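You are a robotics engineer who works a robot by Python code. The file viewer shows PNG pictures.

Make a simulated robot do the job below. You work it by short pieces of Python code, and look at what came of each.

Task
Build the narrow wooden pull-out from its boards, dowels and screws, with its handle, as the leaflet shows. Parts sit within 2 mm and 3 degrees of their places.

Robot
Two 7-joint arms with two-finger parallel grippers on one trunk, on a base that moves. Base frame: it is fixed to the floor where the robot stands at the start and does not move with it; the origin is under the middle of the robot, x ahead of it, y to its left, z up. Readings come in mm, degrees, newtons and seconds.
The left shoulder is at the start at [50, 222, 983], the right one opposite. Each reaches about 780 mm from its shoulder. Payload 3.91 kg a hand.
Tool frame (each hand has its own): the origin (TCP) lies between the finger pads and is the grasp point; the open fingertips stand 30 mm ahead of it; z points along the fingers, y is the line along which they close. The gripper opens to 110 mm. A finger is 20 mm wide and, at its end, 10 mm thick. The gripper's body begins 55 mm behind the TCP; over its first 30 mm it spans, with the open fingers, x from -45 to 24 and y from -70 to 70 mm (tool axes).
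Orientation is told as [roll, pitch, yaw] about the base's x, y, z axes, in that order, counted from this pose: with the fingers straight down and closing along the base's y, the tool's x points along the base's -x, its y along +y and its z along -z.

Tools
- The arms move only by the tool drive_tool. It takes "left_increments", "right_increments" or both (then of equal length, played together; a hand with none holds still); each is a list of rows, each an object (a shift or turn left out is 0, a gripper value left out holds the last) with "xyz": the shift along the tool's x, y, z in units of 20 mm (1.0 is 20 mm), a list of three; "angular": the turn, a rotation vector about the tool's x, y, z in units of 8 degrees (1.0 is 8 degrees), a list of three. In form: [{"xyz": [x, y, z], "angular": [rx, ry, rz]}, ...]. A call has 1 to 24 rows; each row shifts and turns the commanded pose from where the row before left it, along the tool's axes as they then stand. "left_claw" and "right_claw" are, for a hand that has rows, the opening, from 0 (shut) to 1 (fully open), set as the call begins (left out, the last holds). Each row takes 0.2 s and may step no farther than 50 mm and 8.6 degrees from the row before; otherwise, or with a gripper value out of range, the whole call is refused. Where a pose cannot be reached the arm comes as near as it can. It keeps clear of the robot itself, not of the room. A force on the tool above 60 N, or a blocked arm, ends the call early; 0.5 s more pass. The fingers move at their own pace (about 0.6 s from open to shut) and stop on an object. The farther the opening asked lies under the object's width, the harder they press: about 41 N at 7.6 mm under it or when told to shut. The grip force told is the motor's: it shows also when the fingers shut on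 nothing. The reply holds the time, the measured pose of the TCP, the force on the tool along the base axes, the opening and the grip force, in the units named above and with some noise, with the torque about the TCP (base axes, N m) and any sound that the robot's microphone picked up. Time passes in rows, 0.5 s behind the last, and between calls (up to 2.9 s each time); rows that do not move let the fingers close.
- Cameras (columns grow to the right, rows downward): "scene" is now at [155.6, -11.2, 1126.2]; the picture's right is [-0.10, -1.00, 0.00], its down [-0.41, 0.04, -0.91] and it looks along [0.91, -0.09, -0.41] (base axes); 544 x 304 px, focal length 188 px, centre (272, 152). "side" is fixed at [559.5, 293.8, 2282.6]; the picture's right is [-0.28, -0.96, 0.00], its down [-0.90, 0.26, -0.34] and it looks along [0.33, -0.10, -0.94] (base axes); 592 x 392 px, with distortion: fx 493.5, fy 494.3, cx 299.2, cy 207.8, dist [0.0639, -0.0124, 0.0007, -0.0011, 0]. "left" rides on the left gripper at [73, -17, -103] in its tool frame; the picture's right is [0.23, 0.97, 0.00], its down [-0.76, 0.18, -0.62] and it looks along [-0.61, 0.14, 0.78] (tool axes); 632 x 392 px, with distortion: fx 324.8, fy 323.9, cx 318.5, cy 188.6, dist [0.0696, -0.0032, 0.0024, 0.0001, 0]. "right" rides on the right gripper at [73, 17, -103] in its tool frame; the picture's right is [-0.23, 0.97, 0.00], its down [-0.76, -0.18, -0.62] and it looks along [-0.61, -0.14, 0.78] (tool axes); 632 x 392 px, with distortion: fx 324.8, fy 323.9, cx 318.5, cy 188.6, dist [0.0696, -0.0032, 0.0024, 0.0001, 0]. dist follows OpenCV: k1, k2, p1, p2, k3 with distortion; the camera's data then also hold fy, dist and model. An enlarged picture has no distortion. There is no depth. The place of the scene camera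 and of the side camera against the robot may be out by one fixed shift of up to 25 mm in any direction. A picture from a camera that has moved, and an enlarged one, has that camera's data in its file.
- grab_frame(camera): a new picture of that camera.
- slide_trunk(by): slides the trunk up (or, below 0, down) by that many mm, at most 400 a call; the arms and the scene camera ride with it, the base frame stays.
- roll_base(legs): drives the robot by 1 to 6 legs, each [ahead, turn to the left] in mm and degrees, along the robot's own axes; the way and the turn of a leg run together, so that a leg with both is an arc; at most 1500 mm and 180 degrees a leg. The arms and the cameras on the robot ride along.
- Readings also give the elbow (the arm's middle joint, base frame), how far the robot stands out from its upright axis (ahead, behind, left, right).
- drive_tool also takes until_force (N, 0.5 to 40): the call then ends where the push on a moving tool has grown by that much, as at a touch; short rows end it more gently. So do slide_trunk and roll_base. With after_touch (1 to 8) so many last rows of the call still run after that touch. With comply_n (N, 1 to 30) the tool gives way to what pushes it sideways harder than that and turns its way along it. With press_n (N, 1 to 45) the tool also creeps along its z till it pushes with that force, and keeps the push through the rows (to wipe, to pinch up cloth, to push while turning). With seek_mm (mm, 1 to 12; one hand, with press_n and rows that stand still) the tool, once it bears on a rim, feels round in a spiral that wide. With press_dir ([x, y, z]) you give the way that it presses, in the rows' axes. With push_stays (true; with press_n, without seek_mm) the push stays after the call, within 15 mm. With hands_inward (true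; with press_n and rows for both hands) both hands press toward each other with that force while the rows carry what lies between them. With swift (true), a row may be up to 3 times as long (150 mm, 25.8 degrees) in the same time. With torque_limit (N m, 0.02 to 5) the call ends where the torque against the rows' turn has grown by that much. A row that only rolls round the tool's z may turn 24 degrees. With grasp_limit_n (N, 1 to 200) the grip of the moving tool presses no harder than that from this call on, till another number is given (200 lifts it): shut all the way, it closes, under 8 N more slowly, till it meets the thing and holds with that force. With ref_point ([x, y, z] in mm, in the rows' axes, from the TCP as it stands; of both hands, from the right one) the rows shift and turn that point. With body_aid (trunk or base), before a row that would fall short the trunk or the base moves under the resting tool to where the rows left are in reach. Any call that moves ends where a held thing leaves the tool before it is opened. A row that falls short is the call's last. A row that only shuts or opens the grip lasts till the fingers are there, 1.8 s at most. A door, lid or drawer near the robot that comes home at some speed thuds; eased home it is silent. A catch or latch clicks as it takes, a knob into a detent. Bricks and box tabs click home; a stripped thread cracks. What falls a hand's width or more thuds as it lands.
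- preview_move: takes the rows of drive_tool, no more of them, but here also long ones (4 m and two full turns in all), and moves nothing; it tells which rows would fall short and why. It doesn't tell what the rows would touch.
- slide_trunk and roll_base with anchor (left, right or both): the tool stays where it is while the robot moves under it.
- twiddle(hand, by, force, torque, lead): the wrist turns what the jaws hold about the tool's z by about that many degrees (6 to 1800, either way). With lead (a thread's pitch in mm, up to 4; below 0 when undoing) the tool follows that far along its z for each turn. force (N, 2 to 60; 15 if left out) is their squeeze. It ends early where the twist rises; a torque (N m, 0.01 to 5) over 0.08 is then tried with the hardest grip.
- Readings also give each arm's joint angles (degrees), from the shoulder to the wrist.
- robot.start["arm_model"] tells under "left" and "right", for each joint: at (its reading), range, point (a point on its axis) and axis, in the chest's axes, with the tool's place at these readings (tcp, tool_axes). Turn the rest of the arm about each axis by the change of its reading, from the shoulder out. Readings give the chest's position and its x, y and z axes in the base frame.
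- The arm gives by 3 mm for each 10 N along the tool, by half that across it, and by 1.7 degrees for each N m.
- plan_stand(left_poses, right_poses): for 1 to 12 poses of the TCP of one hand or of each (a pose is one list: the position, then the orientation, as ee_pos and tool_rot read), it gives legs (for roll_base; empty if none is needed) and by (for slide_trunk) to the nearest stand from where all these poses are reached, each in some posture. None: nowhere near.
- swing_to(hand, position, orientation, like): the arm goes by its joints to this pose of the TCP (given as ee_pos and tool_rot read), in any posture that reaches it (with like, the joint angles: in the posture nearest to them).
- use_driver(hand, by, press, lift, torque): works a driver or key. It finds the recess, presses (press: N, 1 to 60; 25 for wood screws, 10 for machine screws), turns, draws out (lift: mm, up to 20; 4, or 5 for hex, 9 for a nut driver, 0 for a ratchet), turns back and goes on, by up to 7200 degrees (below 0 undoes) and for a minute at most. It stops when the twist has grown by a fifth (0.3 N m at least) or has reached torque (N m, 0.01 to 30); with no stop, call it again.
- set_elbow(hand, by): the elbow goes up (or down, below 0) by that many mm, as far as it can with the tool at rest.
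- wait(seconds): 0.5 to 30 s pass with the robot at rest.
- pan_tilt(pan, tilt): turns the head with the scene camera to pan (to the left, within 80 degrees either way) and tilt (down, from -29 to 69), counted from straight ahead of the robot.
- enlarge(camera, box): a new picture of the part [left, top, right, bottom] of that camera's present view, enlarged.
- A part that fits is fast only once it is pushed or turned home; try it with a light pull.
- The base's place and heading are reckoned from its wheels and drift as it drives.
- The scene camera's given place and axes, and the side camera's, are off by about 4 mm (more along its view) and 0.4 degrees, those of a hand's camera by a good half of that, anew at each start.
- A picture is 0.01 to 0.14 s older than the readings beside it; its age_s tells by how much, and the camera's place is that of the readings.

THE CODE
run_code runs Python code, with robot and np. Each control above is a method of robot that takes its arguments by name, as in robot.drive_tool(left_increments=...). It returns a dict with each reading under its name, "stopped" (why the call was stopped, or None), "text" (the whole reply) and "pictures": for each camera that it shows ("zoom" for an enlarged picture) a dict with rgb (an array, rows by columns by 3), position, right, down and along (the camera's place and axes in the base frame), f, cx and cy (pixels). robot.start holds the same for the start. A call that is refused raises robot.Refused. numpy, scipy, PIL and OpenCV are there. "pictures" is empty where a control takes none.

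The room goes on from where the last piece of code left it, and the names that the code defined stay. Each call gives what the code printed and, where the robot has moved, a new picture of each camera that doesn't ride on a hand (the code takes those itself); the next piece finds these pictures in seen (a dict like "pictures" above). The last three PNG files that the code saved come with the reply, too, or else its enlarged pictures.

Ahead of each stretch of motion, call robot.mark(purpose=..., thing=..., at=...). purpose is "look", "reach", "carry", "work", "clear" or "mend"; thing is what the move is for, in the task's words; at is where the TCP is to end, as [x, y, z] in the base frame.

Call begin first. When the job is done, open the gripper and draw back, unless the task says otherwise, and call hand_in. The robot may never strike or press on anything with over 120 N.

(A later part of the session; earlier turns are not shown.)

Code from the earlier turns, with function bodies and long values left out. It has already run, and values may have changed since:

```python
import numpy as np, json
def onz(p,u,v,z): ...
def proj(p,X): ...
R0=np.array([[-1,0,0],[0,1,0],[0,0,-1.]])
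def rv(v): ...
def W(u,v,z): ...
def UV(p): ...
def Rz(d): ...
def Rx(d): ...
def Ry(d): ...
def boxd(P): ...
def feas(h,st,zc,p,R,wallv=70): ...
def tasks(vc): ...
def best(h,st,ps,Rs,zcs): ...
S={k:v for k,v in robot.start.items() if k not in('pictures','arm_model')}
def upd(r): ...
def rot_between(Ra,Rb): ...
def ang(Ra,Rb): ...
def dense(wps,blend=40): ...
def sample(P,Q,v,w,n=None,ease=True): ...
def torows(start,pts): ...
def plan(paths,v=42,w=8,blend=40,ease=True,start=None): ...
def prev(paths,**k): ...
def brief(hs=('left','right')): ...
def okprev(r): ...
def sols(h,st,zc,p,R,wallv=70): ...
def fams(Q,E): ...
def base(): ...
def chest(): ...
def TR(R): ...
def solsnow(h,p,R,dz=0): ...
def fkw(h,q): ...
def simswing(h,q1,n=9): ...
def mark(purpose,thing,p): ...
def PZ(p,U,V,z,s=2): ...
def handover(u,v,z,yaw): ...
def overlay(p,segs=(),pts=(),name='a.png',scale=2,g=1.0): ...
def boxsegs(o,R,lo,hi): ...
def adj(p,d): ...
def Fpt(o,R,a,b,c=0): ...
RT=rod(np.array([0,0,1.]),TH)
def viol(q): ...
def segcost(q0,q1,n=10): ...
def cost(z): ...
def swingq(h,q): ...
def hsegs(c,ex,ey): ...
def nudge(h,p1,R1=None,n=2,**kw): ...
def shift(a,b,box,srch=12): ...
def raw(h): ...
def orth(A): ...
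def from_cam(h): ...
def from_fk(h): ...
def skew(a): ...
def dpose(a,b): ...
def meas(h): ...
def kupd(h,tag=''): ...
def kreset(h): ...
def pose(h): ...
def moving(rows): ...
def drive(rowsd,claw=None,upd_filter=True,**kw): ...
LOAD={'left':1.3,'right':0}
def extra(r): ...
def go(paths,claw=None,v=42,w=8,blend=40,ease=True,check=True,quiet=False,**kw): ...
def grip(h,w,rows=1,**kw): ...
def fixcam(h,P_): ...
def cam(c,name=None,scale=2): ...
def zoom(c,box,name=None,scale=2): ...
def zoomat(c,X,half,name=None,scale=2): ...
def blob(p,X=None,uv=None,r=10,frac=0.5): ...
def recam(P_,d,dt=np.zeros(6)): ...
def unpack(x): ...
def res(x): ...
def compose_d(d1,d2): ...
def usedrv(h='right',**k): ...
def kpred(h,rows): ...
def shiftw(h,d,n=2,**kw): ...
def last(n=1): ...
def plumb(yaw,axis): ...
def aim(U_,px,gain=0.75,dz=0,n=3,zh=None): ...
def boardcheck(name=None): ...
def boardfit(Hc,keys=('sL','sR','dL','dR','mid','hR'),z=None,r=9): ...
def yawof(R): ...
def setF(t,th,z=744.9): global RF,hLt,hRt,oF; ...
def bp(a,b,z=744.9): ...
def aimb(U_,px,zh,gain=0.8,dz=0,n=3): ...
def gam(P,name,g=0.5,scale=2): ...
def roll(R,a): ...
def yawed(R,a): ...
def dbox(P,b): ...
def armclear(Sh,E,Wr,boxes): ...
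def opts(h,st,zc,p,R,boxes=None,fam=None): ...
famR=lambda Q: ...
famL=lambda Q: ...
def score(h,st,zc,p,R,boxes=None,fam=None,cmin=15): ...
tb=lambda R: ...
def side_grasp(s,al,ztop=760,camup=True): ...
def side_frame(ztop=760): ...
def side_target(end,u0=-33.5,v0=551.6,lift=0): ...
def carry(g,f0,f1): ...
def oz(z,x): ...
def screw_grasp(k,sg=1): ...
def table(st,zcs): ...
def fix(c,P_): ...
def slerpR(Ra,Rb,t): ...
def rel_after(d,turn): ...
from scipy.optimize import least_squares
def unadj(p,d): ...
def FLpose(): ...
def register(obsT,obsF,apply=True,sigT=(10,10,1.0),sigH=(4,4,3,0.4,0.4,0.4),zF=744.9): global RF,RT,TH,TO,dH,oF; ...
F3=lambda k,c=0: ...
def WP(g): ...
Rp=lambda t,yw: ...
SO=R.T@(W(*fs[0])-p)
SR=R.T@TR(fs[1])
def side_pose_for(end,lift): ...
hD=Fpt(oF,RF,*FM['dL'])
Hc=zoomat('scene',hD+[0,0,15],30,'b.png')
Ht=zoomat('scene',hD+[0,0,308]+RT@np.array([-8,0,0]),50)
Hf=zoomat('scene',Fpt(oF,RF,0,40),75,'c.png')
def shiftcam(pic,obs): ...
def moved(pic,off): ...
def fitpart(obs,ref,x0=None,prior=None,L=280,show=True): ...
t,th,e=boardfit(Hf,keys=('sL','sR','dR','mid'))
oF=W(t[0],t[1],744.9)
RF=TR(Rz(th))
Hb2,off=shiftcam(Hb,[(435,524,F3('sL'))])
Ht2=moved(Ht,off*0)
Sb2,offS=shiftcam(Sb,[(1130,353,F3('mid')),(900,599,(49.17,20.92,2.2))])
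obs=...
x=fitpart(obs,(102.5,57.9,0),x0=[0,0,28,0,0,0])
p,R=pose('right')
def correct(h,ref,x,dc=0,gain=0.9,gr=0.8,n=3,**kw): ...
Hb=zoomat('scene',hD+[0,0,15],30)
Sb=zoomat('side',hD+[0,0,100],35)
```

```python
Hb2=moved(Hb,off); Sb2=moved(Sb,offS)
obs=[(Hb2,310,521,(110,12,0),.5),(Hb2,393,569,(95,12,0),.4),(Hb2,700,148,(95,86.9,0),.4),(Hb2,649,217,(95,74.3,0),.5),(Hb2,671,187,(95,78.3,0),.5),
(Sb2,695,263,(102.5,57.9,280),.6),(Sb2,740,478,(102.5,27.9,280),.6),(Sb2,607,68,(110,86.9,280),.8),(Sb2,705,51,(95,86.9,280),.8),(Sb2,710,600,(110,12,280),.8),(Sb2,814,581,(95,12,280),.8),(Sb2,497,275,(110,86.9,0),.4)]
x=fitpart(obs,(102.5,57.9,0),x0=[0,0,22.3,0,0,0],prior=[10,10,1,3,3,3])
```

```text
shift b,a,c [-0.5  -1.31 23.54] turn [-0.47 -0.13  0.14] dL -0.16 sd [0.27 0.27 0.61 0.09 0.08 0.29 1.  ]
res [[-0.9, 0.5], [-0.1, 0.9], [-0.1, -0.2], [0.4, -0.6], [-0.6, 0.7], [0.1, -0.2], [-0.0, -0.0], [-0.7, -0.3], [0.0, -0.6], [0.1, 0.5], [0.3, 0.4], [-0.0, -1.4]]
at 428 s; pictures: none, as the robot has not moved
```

```python
p0,_=pose('right'); mark('work','side board',p0+[0,0,-23])
correct('right',(102.5,57.9,0),x,dc=-1.5,gain=0.85,gr=0.6,n=2)
r=shiftw('right',[0,0,-12],12,until_force=6); brief(); print('down',(pose('right')[0]-p0)[2])
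Hb=zoomat('scene',hD+[0,0,15],30); gam(Hb,'a.png',0.7); Sb=zoomat('side',hD+[0,0,100],35); gam(Sb,'b.png',0.7)
```

```text
right: uvz [ 16.96 676.52 956.52] z_ax [-0.   -0.68 -0.74] x_ax [-0.01  0.74 -0.68] F [ 0.24 -0.48 -2.2 ] T [ 0.04 -0.01 -0.01] w 74.8 g 41.3
    q [100.8, 26.6, -110.5, 86.0, 125.9, -110.1, -143.7] elbow [ 164.2   564.04 1165.4 ]
STOPPED stopped in row 10 (right hand): the force on the tool changed by as much as was asked; the
left: uvz [-25.21 574.35 720.19] z_ax [1. 0. 0.] x_ax [ 0. -1.  0.] F [ 0.35 -0.57 -0.2 ] T [ 0.05 -0.06  0.02] w 50.4 g 41.0
    q [14.5, 13.9, -82.7, 80.7, -142.1, -21.6, -109.3] elbow [-477.82  597.98  835.2 ]
right: uvz [ 17.01 676.81 950.88] z_ax [-0.   -0.68 -0.74] x_ax [-0.01  0.74 -0.68] F [ 0.31 -0.07 -3.3 ] T [-0.02 -0.02  0.  ] w 74.8 g 40.9
    q [100.0, 26.4, -110.5, 85.6, 125.3, -109.9, -143.8] elbow [ 163.39  565.28 1162.7 ]
down -7.017809259779483
at 432 s; pictures: scene, side, a.png, b.png
```

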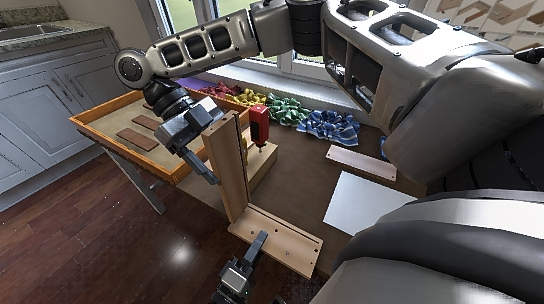

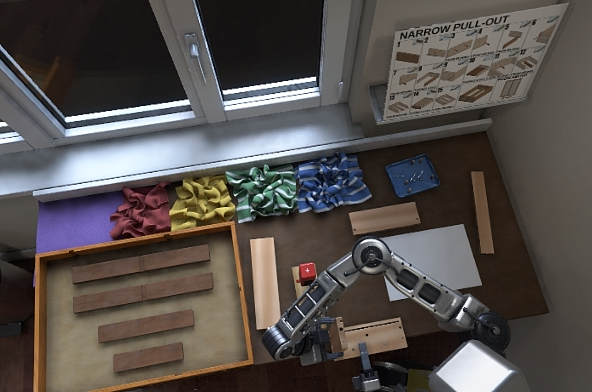

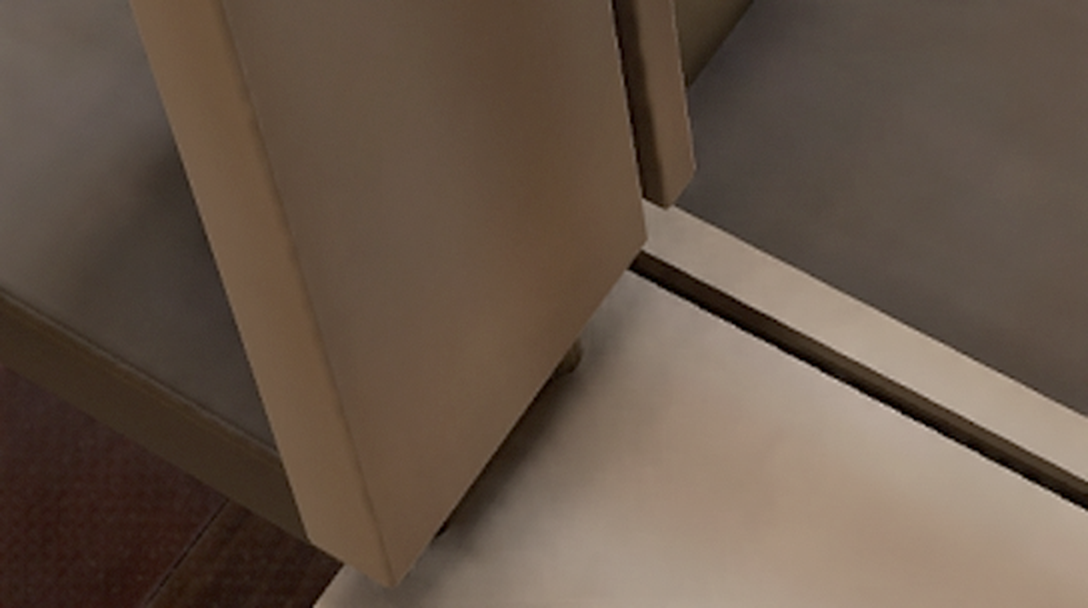

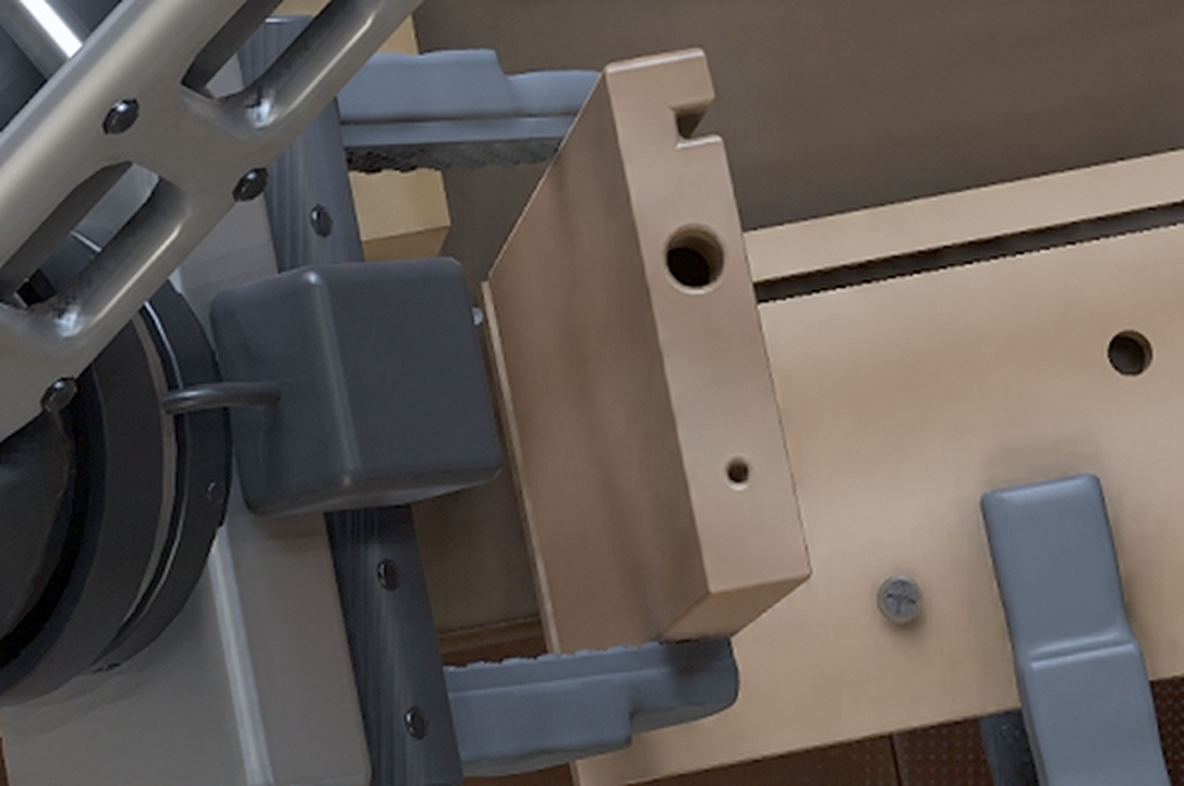

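```python
Hb2=moved(Hb,off); Sb2=moved(Sb,offS)
obs=[(Hb2,310,539,(110,12,0),.5),(Hb2,393,588,(95,12,0),.4),(Hb2,696,169,(95,86.9,0),.4),(Hb2,647,239,(95,74.3,0),.5),(Hb2,668,209,(95,78.3,0),.5),
(Sb2,693,258,(102.5,57.9,280),.6),(Sb2,737,472,(102.5,27.9,280),.6),(Sb2,606,65,(110,86.9,280),.8),(Sb2,702,47,(95,86.9,280),.8),(Sb2,708,594,(110,12,280),.8),(Sb2,810,575,(95,12,280),.8),(Sb2,488,279,(110,86.9,0),.6)]
x=fitpart(obs,(102.5,57.9,0),x0=[0,0,16,0,0,0],prior=[10,10,2,3,3,3])
```

```text
shift b,a,c [-0.22 -0.16 16.56] turn [-0.12  0.08  0.02] dL -0.14 sd [0.39 0.39 0.93 0.12 0.09 0.3  1.  ]
res [[-0.7, 0.4], [-0.1, 0.7], [0.1, -0.2], [0.4, -0.8], [-0.5, 0.5], [0.1, -0.1], [-0.0, -0.0], [-0.7, -0.4], [0.2, -0.5], [-0.0, 0.4], [0.4, 0.3], [0.0, -1.4]]
at 432 s; pictures: none, as the robot has not moved
```

```python
p1,_=pose('right')
r=shiftw('right',[0,0,-24],16,until_force=26); brief(); print('down',(pose('right')[0]-p1)[2])
Hb=zoomat('scene',hD+[0,0,15],30); gam(Hb,'a.png',0.7); Sb=zoomat('side',hD+[0,0,100],35); gam(Sb,'b.png',0.7)
```

```text
STOPPED stopped in row 14 (right hand): the force on the tool changed by as much as was asked; the
left: uvz [-25.21 574.35 720.19] z_ax [1. 0. 0.] x_ax [ 0. -1.  0.] F [-0.24  0.38 -0.2 ] T [0.02 0.04 0.08] w 50.4 g 41.4
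    q [14.5, 13.8, -82.6, 80.8, -142.1, -21.5, -109.4] elbow [-480.64  601.44  836.4 ]
right: uvz [ 16.88 677.83 942.83] z_ax [-0.   -0.68 -0.73] x_ax [-0.01  0.73 -0.68] F [-0.31 -1.03 -1.3 ] T [-0.2   0.04  0.01] w 74.8 g 40.8
    q [98.5, 26.1, -110.0, 84.9, 124.3, -109.9, -144.0] elbow [ 160.88  569.67 1156.1 ]
down -8.045450109197873
at 438 s; pictures: scene, side, a.png, b.png
```

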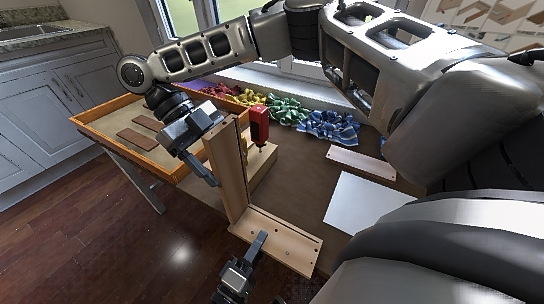

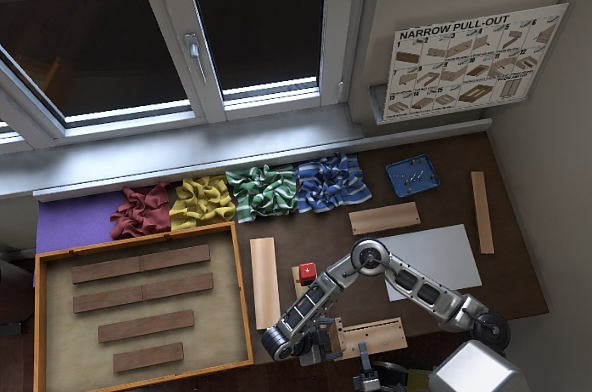

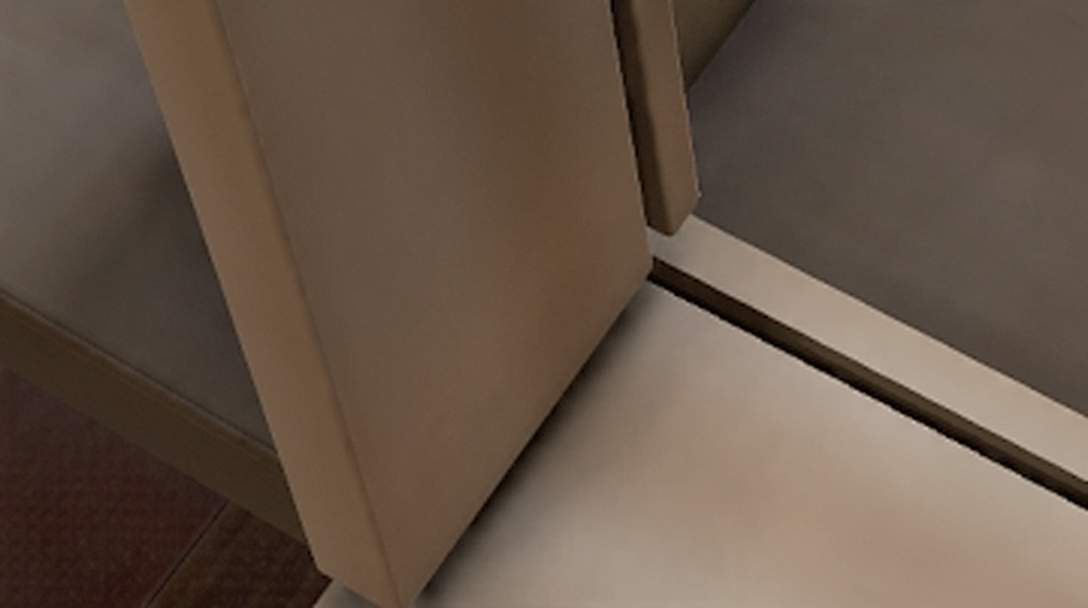

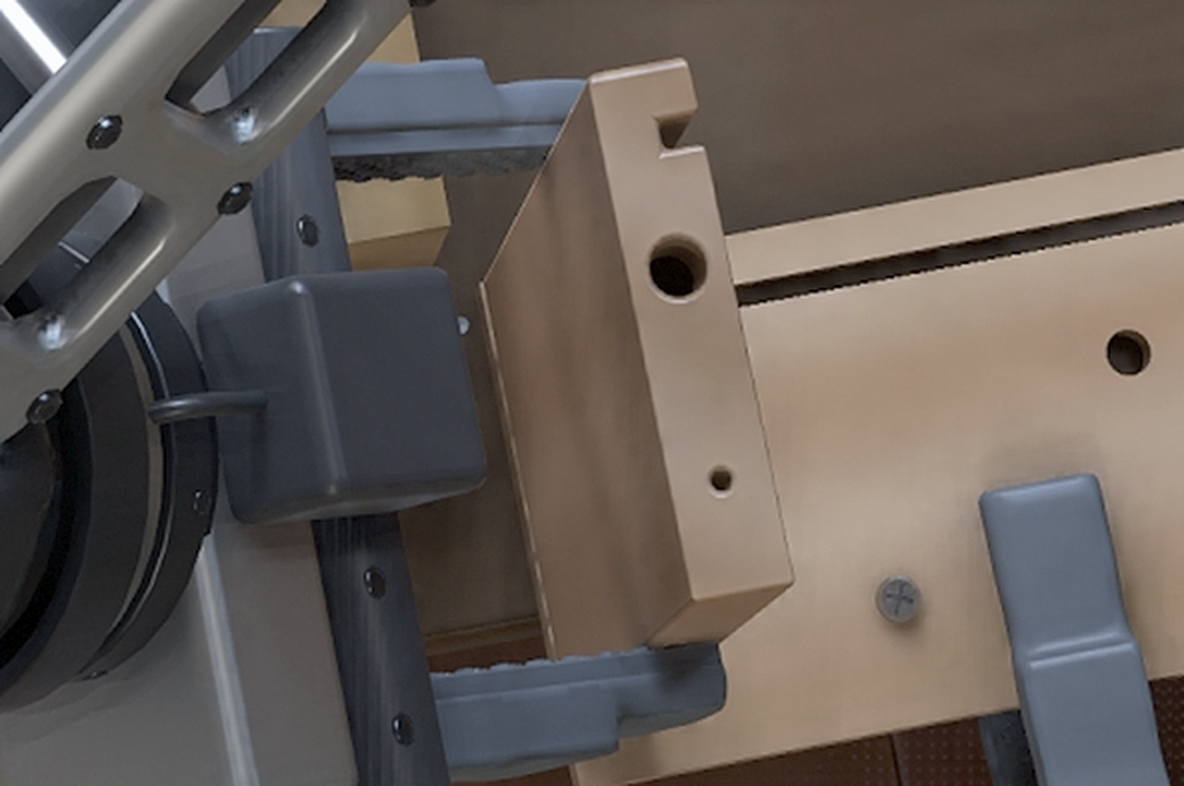

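```python
Hb2=moved(Hb,off); Sb2,offS=shiftcam(Sb,[(1128,352,F3('mid')),(898,599,(49.17,20.92,2.2))])
obs=[(Hb2,318,567,(110,12,0),.5),(Hb2,700,199,(95,86.9,0),.4),(Hb2,652,267,(95,74.3,0),.5),(Hb2,671,238,(95,78.3,0),.5),
(Sb2,677,267,(102.5,57.9,280),.6),(Sb2,721,479,(102.5,27.9,280),.6),(Sb2,588,76,(110,86.9,280),.8),(Sb2,686,58,(95,86.9,280),.8),(Sb2,692,601,(110,12,280),.8),(Sb2,794,583,(95,12,280),.8)]
x=fitpart(obs,(102.5,57.9,0),x0=[0,0,8,0,0,0],prior=[0.3,0.3,3,3,3,3])
p,R=pose('right'); print('hand says side axes',RF.T@R@SR)
```

```text
cam shift [ 0.97 -0.7   0.  ]
shift b,a,c [0.   0.1  7.59] turn [-0.33 -0.02  0.1 ] dL -0.12 sd [0.25 0.24 0.66 0.09 0.07 0.37 1.  ]
res [[-0.4, 0.5], [0.2, -0.3], [0.4, -0.6], [-0.2, 0.6], [0.0, -0.1], [-0.0, 0.1], [-0.4, -0.4], [0.2, -0.5], [-0.0, 0.4], [0.3, 0.2]]
hand says side axes [[-0. -1.  0.]
 [ 0.  0.  1.]
 [-1.  0.  0.]]
at 438 s; pictures: none, as the robot has not moved
```

```python
def pressrows(h,dz,dlat,drot,n=14,nb=6):
    "go down dz in n rows; a sideways shift and a turn (base axes) are fed in over the first nb rows"
    p,R=pose(h); pts=[]
    for k in range(1,n+1):
        f=min(1,k/nb); pts.append((p+[0,0,-dz*k/n]+np.array(dlat)*f,rv(np.array(drot)*f)@R))
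    return torows((p,R),pts)
p1,_=pose('right')
r=drive({'right':pressrows('right',21,RT@[0,-3.0,0],RT@[1.0,0,0])},until_force=40); brief(); print('down',(pose('right')[0]-p1)[2])
Hb=zoomat('scene',hD+[0,0,0],30); gam(Hb,'a.png',0.7); Sb=zoomat('side',hD+[0,0,100],35); gam(Sb,'b.png',0.7)
```

```text
left: uvz [-25.21 574.35 720.19] z_ax [1. 0. 0.] x_ax [ 0. -1.  0.] F [ 1.78  1.37 -0.5 ] T [0.   0.06 0.1 ] w 50.4 g 40.7
    q [14.7, 13.7, -82.7, 80.5, -142.0, -21.6, -109.2] elbow [-477.55  601.72  837.2 ]
right: uvz [ 16.88 674.83 921.83] z_ax [-0.   -0.67 -0.74] x_ax [-0.01  0.74 -0.67] F [ 1.16  2.71 33.9 ] T [-0.71 -0.17 -0.06] w 74.4 g 40.3
    q [97.6, 26.2, -109.7, 85.0, 123.0, -109.4, -143.8] elbow [ 163.25  571.29 1151.3 ]
down -21.0
at 444 s; pictures: scene, side, a.png, b.png
```

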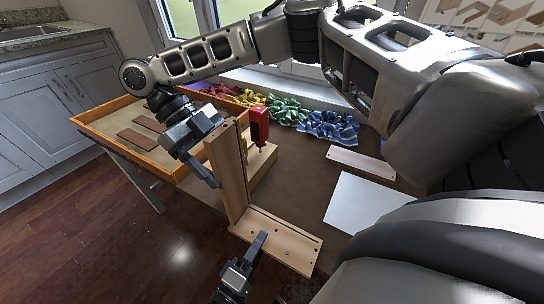

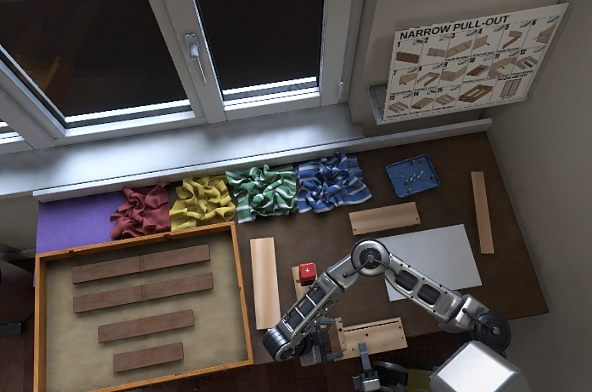

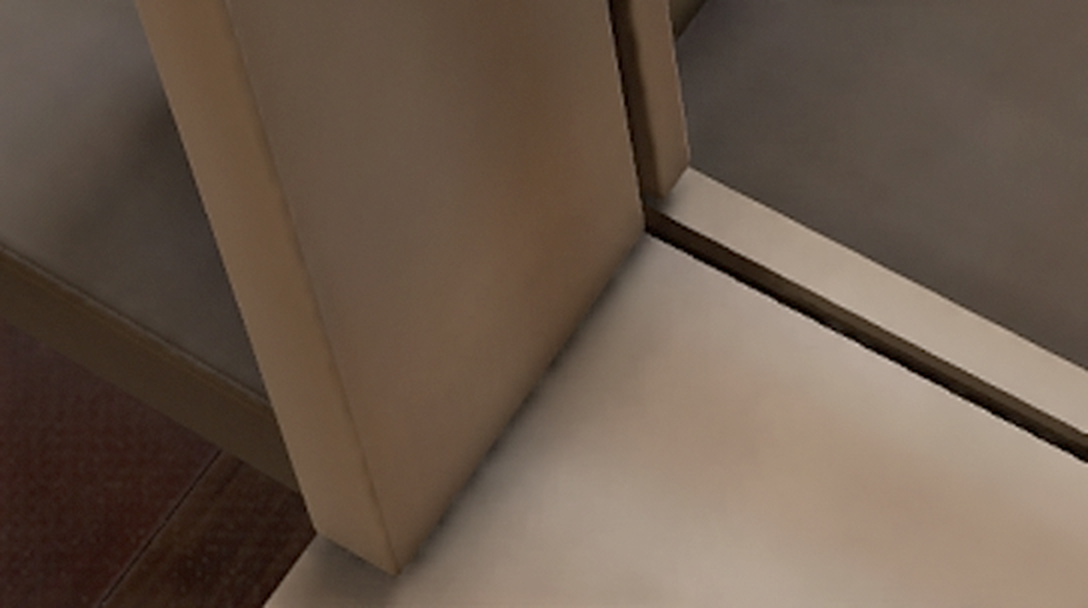

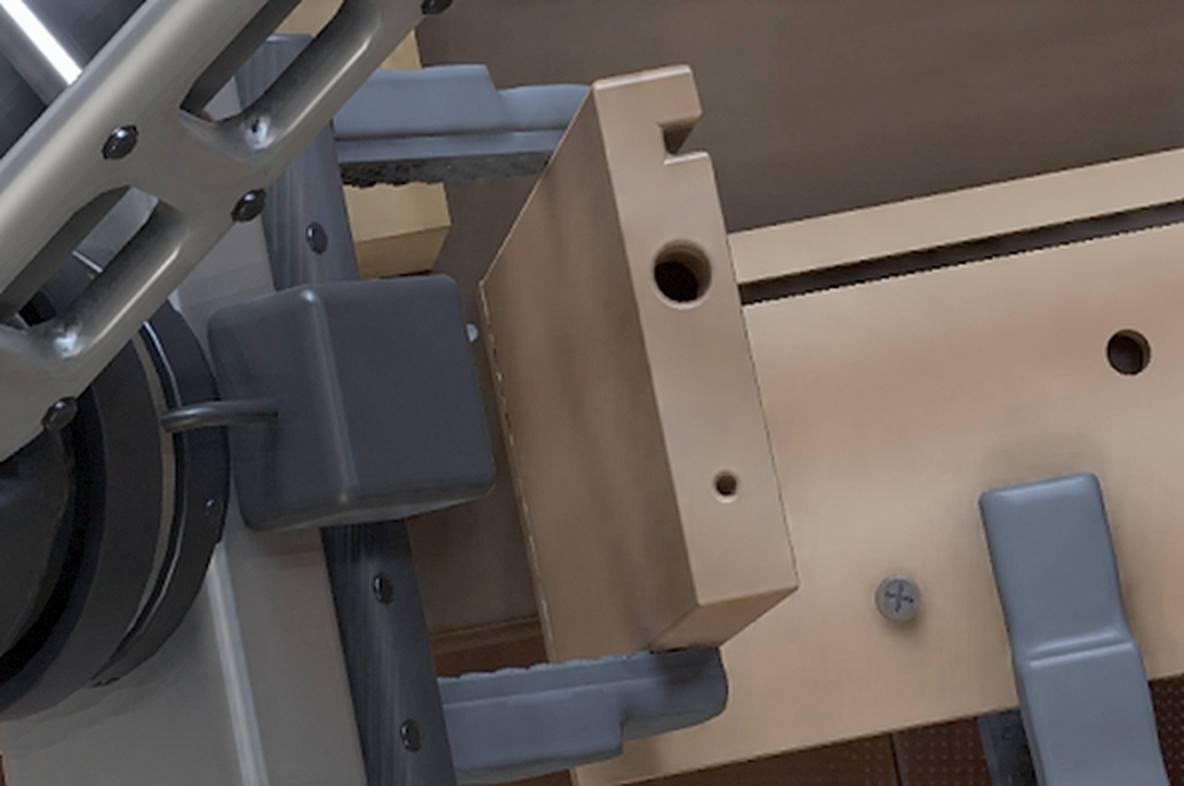

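```python
Hb2=moved(Hb,off+0); Sb2,offS=shiftcam(Sb,[(1128,352,F3('mid')),(898,599,(49.17,20.92,2.2))])
obs=[(Hb2,316,532,(110,12,0),.5),(Hb2,398,578,(95,12,0),.5),(Hb2,690,165,(95,86.9,0),.4),(Hb2,645,231,(95,74.3,0),.5),(Hb2,664,203,(95,78.3,0),.5),
(Sb2,682,273,(102.5,57.9,280),.6),(Sb2,725,484,(102.5,27.9,280),.6),(Sb2,592,82,(110,86.9,280),.8),(Sb2,690,65,(95,86.9,280),.8),(Sb2,696,606,(110,12,280),.8),(Sb2,798,588,(95,12,280),.8)]
x=fitpart(obs,(102.5,57.9,0),x0=[0,0,1,0,0,0],prior=[0.3,0.3,3,3,3,3])
print('raw',UV(raw('right')[0]),'moved',raw('right')[0][2]-p1[2])
Z=zoomat('scene',Fpt(oF,RF,100,15,0),10); gam(Z,'a.png',0.6)
Z=zoomat('scene',Fpt(oF,RF,95,78,0),10); gam(Z,'b.png',0.6)
```

```text
cam shift [ 0.97 -0.7   0.  ]
shift b,a,c [0.13 0.07 2.72] turn [-0.15 -0.14  0.2 ] dL -0.12 sd [0.24 0.24 0.64 0.09 0.07 0.32 1.  ]
res [[-0.6, 0.2], [-0.0, 0.7], [0.4, -0.4], [0.3, -0.5], [-0.4, 0.6], [-0.1, -0.1], [-0.0, 0.1], [-0.4, -0.3], [0.1, -0.6], [0.1, 0.4], [0.3, 0.2]]
raw [ 17.48 676.05 937.7 ] moved -5.134835911337632
at 446 s; pictures: a.png, b.png
```

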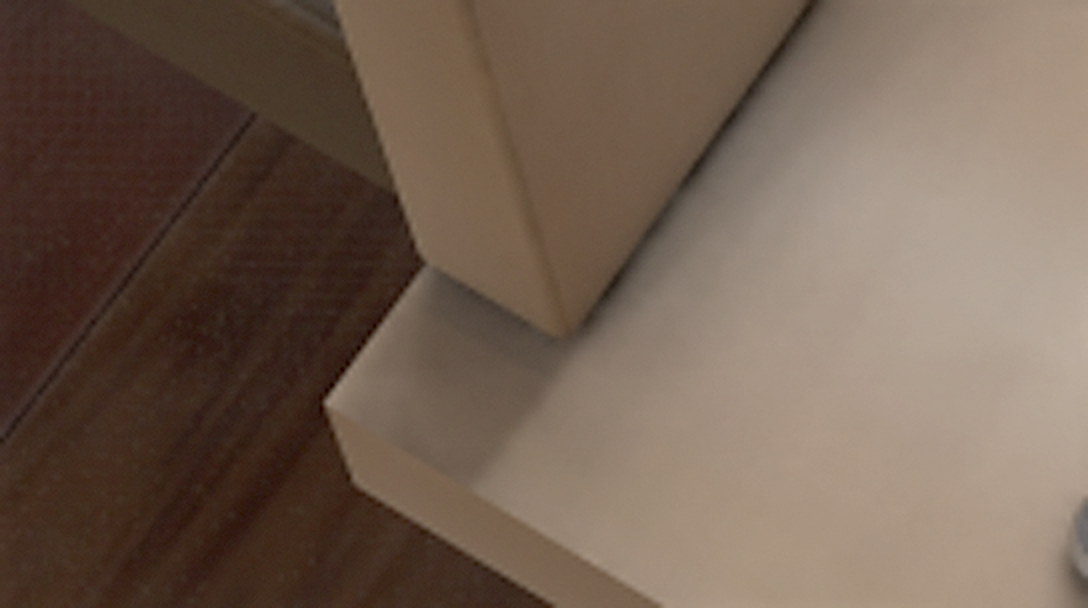

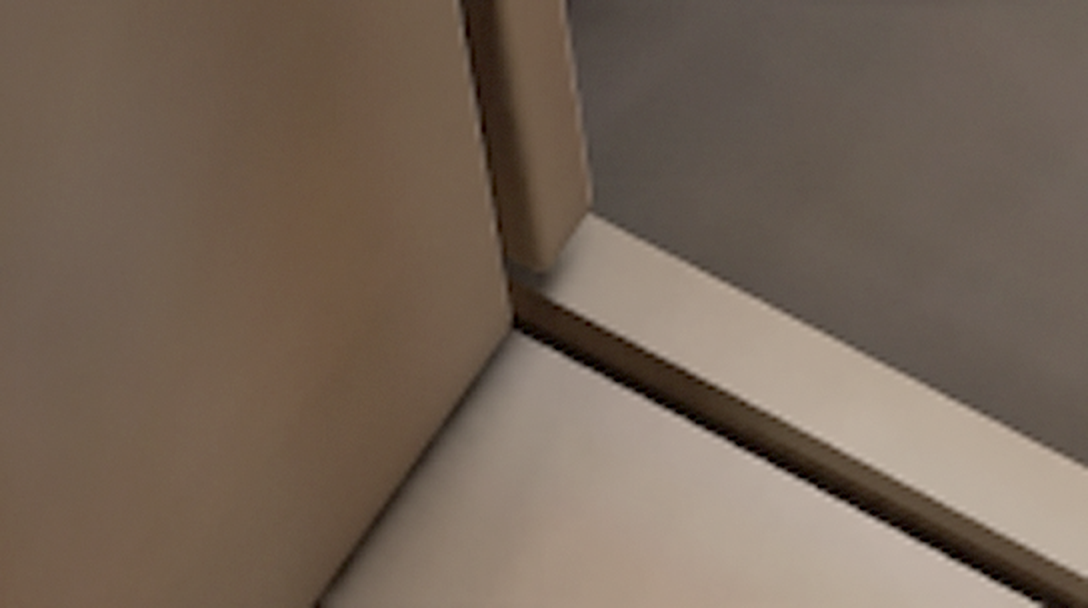

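```python
r=drive({'right':pressrows('right',9,RT@[0,-0.3,0],RT@[0.3,0,0],n=7,nb=7)}); brief(); print('raw',UV(raw('right')[0]),'moved',raw('right')[0][2]-p1[2])
Hb=zoomat('scene',hD+[0,0,0],30); gam(Hb,'a.png',0.7); Z=zoomat('scene',Fpt(oF,RF,95,78,0),10); gam(Z,'b.png',0.6); Sb=zoomat('side',hD+[0,0,100],35); gam(Sb,'c.png',0.7)
```

```text
left: uvz [-25.21 574.35 720.19] z_ax [1. 0. 0.] x_ax [ 0. -1.  0.] F [ 0.85  0.58 -3.3 ] T [-0.09  0.08 -0.03] w 50.4 g 40.9
    q [14.6, 13.7, -82.7, 80.5, -142.0, -21.5, -109.2] elbow [-477.98  601.98  838.5 ]
right: uvz [ 16.88 674.53 912.83] z_ax [-0.   -0.66 -0.75] x_ax [-0.01  0.75 -0.66] F [ 1.89  1.27 34.2 ] T [-0.64 -0.31 -0.01] w 74.8 g 41.2
    q [96.6, 26.2, -109.8, 85.2, 121.9, -108.5, -143.9] elbow [ 164.7   570.82 1144.9 ]
raw [ 17.76 675.18 929.1 ] moved -13.734835911337655
at 450 s; pictures: scene, side, a.png, b.png, c.png
```

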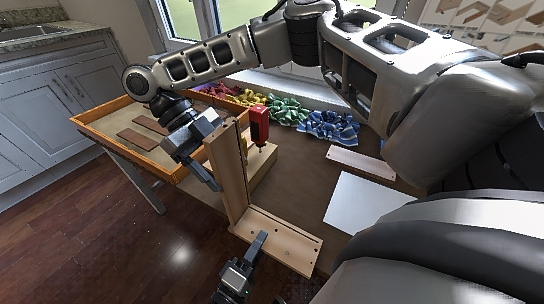

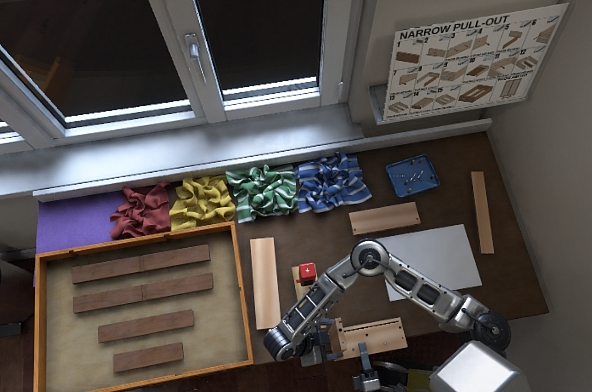

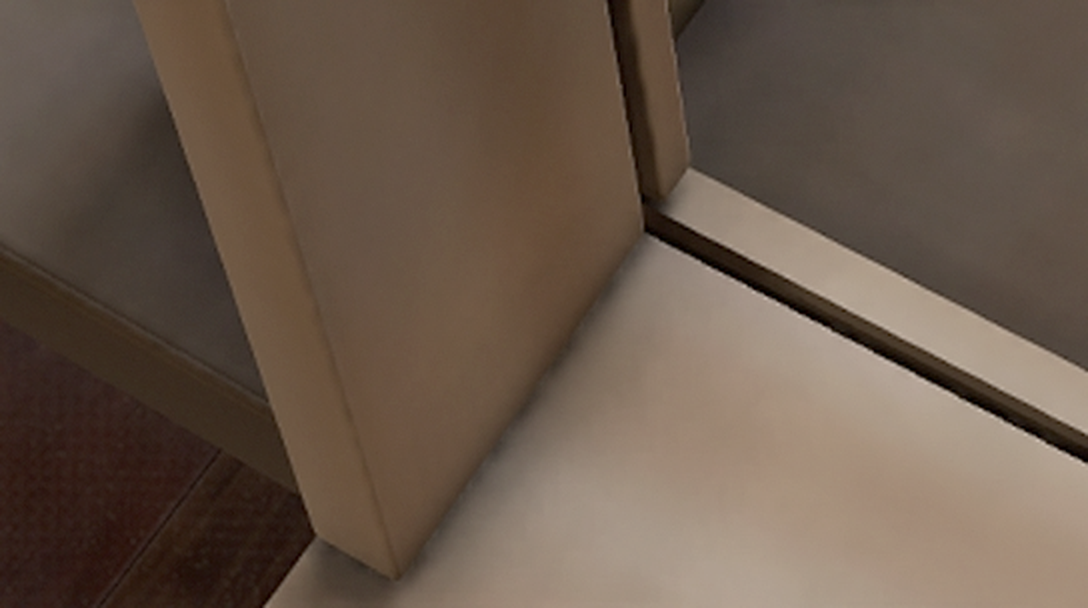

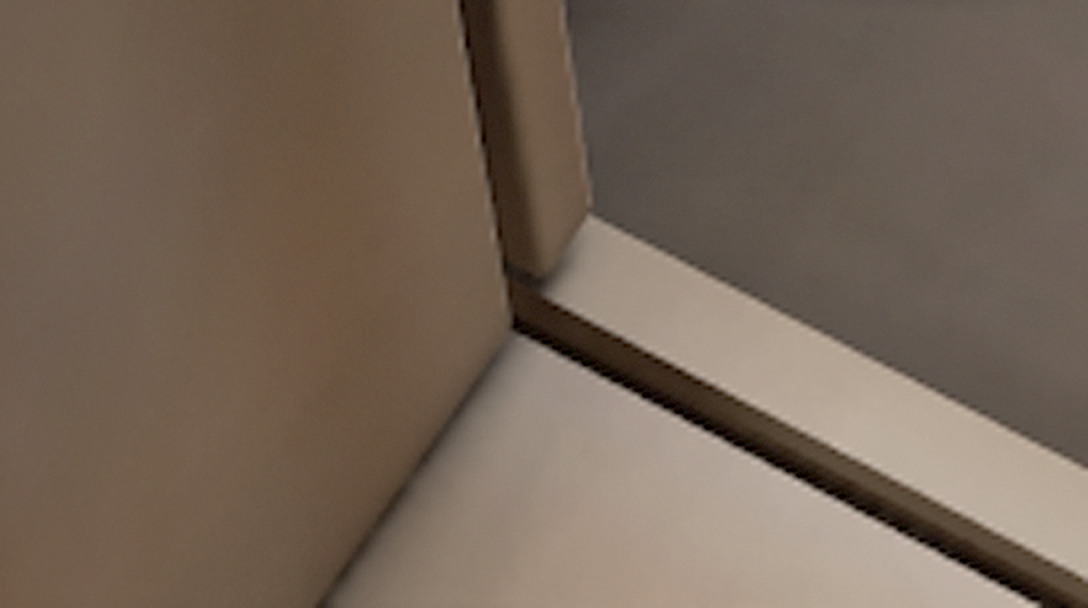

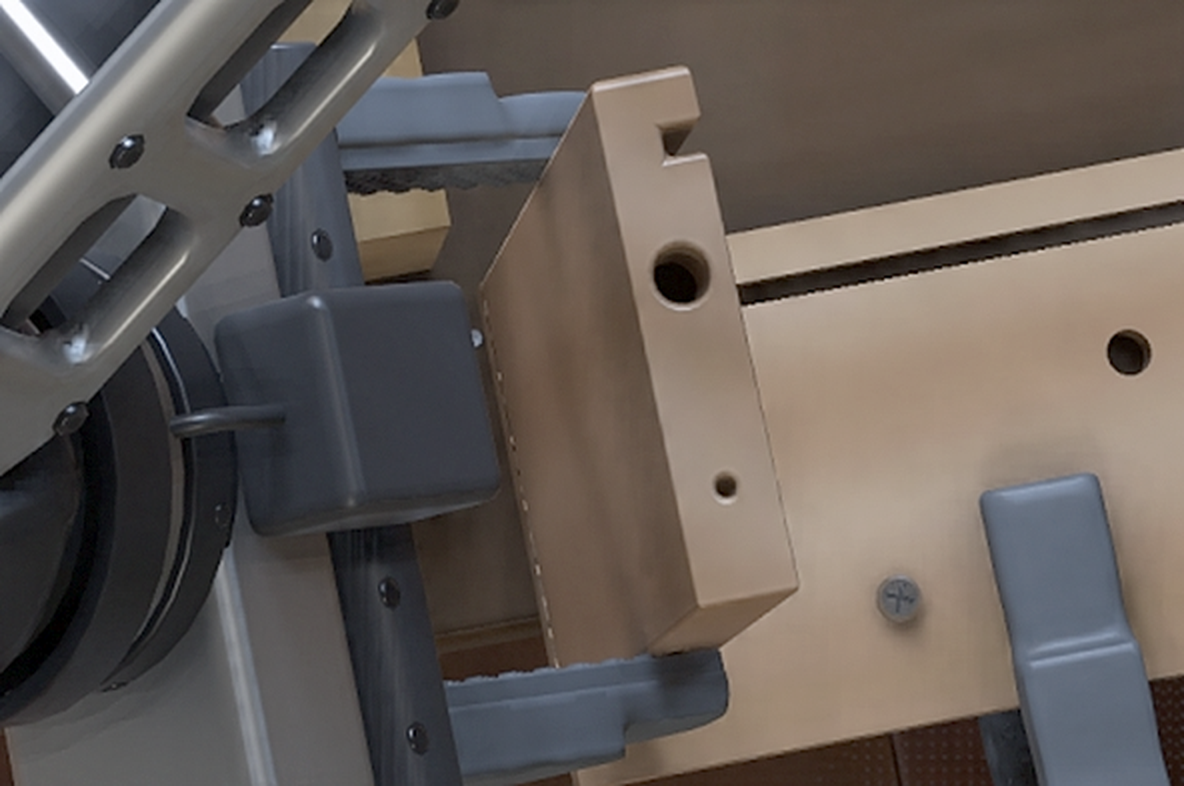

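```python
r=drive({'right':pressrows('right',-16,RT@[0,2.0,0],RT@[-1.2,0,0],n=4,nb=4)}); print(RT.T@np.array(S['right_ft_force']),RT.T@np.array(S['right_ft_torque']))
kreset('right'); p,R=pose('right'); top=Fpt(oF,RF,102.5,55,282)
Rv=TR(Rz(-45)@R0)
P1_=(p+RT@np.array([0,24,14]),R); path=[(W(17,706,1050),slerpR(R,Rv,0.45)),(top+[0,0,50],Rv),(top+[0,0,36],Rv)]
print(prev({'right':[P1_]+path},blend=25)['text'][:300]); brief(['right'])
```

```text
[ 0.94  0.69 -2.7 ] [ 0.15 -0.13  0.  ]
every row is in reach
right: uvz [ 18.29 676.1  929.44] z_ax [-0.   -0.67 -0.74] x_ax [-0.01  0.74 -0.67] F [ 0.94  0.69 -2.7 ] T [ 0.15 -0.13  0.  ] w 74.7 g 40.9
    q [97.1, 26.6, -110.1, 85.5, 122.5, -108.2, -144.0] elbow [ 165.67  566.69 1147.  ]
at 454 s; pictures: scene, side
```

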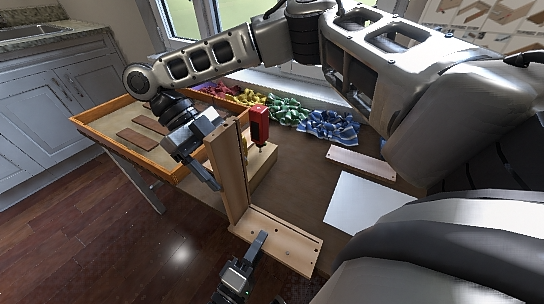

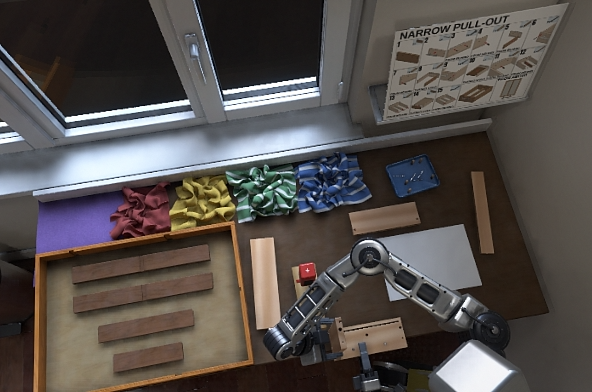

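```python
mark('reach','top end of the side board',top+[0,0,30])
grip('right',90,rows=1); LOAD['right']=0
go({'right':[P1_]},v=14,quiet=True,check=False)
path[0]=(W(17,706,1062),path[0][1]); path[1]=(top+[0,0,55],Rv)
go({'right':path},claw={'right':0},v=30,blend=20)
Ht=zoomat('scene',top,50); gam(Ht,'a.png',0.7); p,R=pose('right'); U1=zoomat('right',top,110,'b.png')
```

```text
right width 89.6 grip 0.0 F [-0.57  0.75 -0.7 ] T [-0.    0.03 -0.02]
right: uvz [  22.23  655.71 1061.94] z_ax [-0. -0. -1.] x_ax [-0.71  0.71  0.  ] F [-0.43  0.26 -0.6 ] T [-0.03 -0.    0.04] w 0.1 g 31.7
    q [99.0, 48.0, -73.7, 118.2, 106.8, -107.0, -172.3] elbow [ 227.65  474.77 1160.4 ]
at 459 s; pictures: scene, side, a.png, b.png
```

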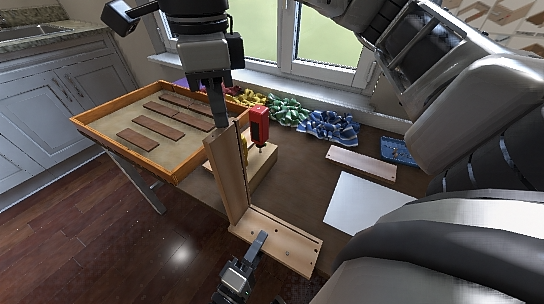

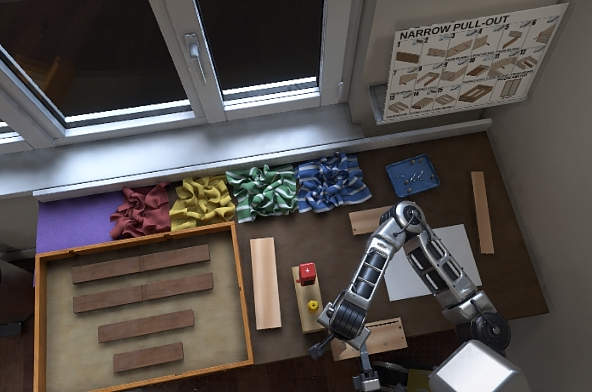

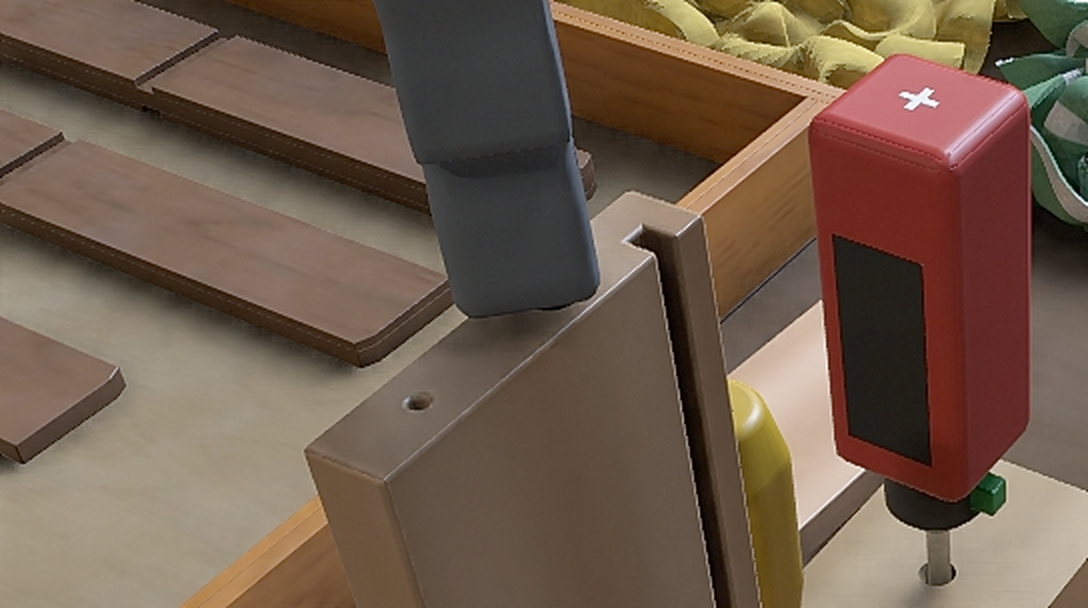

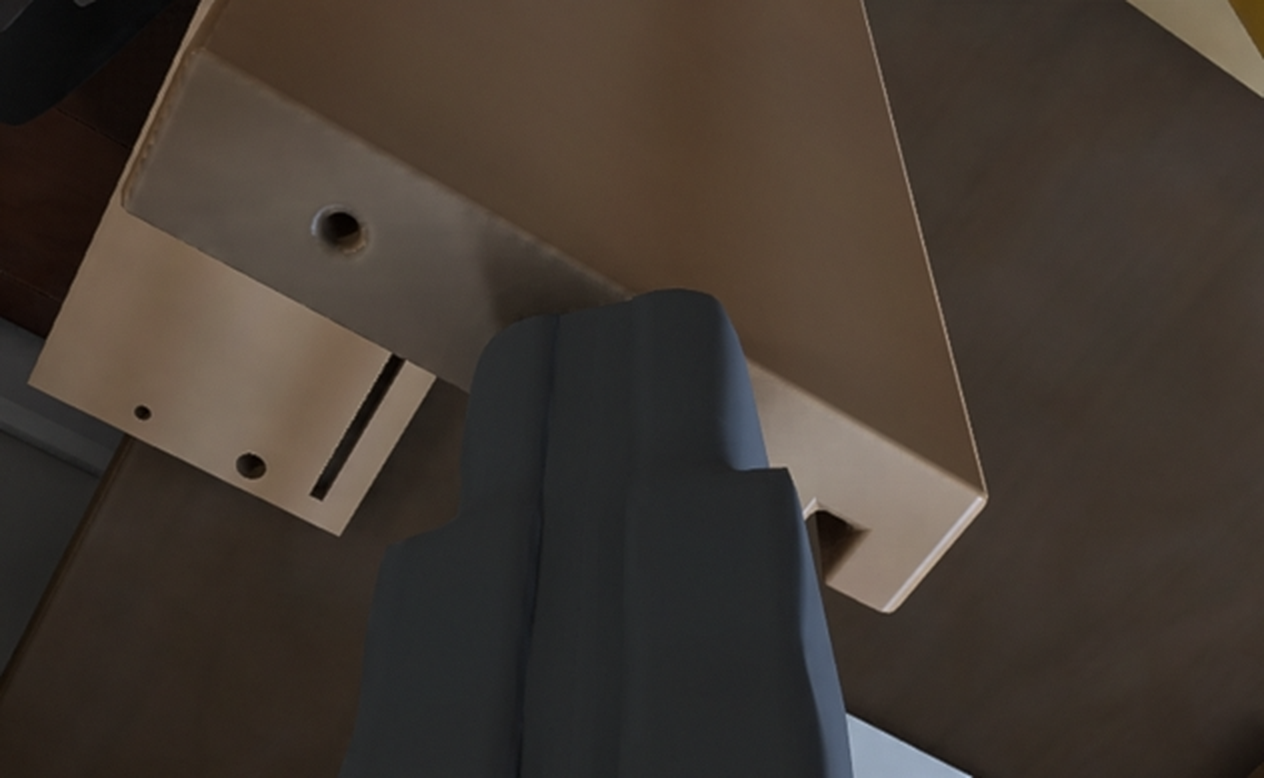

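```python
p,R=pose('right'); mark('work','side board',top+[0,0,28]); z0=raw('right')[0][2]
R2=TR(Rz(-53)@R0)
pts=[(p+[0,0,-2*k],slerpR(R,R2,k/2)) for k in (1,2)]+[(p+[0,0,-4-1.6*k],R2) for k in range(1,11)]
r=drive({'right':torows((p,R),pts)}); brief(); print('raw z',raw('right')[0][2],z0)
Z=zoomat('scene',Fpt(oF,RF,95,78,0),10); gam(Z,'b.png',0.6)
```

```text
left: uvz [-25.21 574.35 720.19] z_ax [1. 0. 0.] x_ax [ 0. -1.  0.] F [ 1.59  2.45 -1.5 ] T [-0.08  0.05 -0.04] w 50.4 g 41.3
    q [14.9, 13.6, -83.0, 80.0, -142.1, -21.9, -108.9] elbow [-480.18  600.78  838.8 ]
right: uvz [  22.23  655.71 1041.94] z_ax [-0. -0. -1.] x_ax [-0.6  0.8  0. ] F [-0.42  0.16 33.8 ] T [-0.21 -0.05 -0.01] w 0.1 g 31.4
    q [98.3, 48.5, -74.1, 118.6, 105.6, -106.1, -164.4] elbow [ 230.88  470.14 1156.  ]
raw z 1056.2 1062.0
at 462 s; pictures: scene, side, b.png
```

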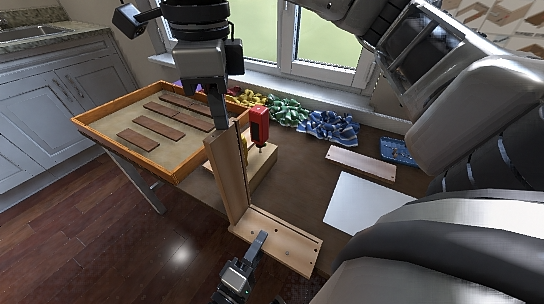

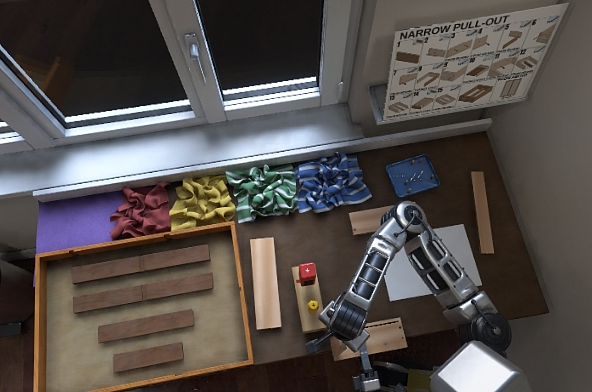

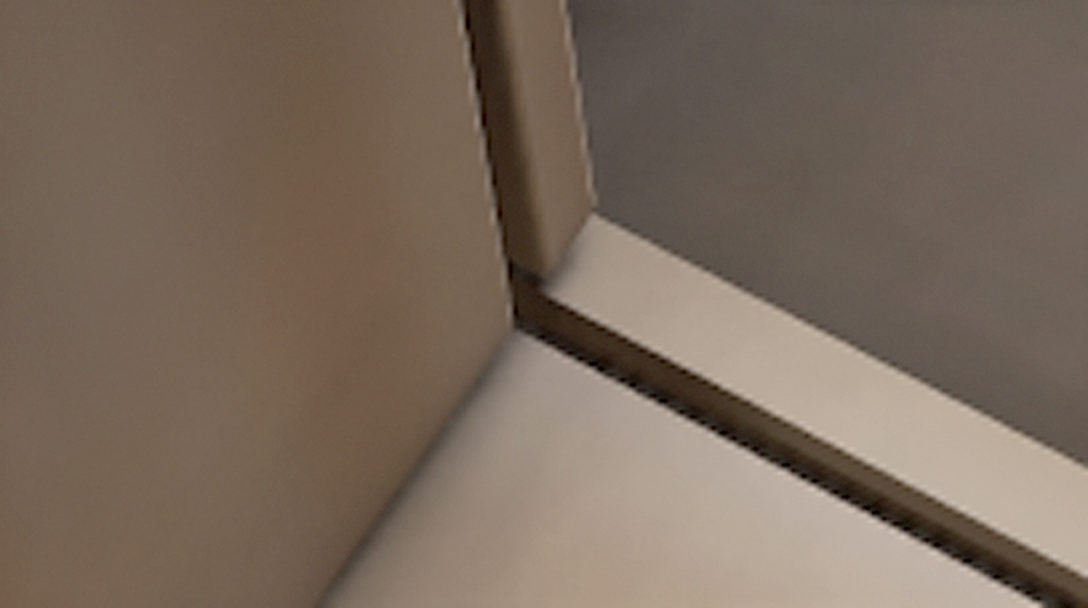

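```python
r=shiftw('right',[0,0,-8],5); brief(); print('raw z',raw('right')[0][2],z0)
Z=zoomat('scene',Fpt(oF,RF,95,78,0),10); gam(Z,'b.png',0.6); Z=zoomat('scene',Fpt(oF,RF,100,15,0),10); gam(Z,'a.png',0.6)
```

```text
left: uvz [-25.21 574.35 720.19] z_ax [1. 0. 0.] x_ax [ 0. -1.  0.] F [ 2.82  3.27 -2.7 ] T [-0.1   0.06 -0.12] w 50.4 g 40.8
    q [14.9, 13.6, -83.0, 79.9, -142.1, -21.9, -108.8] elbow [-480.18  600.78  838.8 ]
right: uvz [  22.23  655.71 1033.94] z_ax [-0. -0. -1.] x_ax [-0.6  0.8  0. ] F [ 0.57 -0.75 47.7 ] T [-0.29 -0.1   0.  ] w 0.1 g 31.8
    q [98.0, 48.4, -74.2, 118.7, 105.1, -106.0, -164.4] elbow [ 230.89  476.77 1155.7 ]
raw z 1056.7 1062.0
at 465 s; pictures: scene, side, b.png, a.png
```

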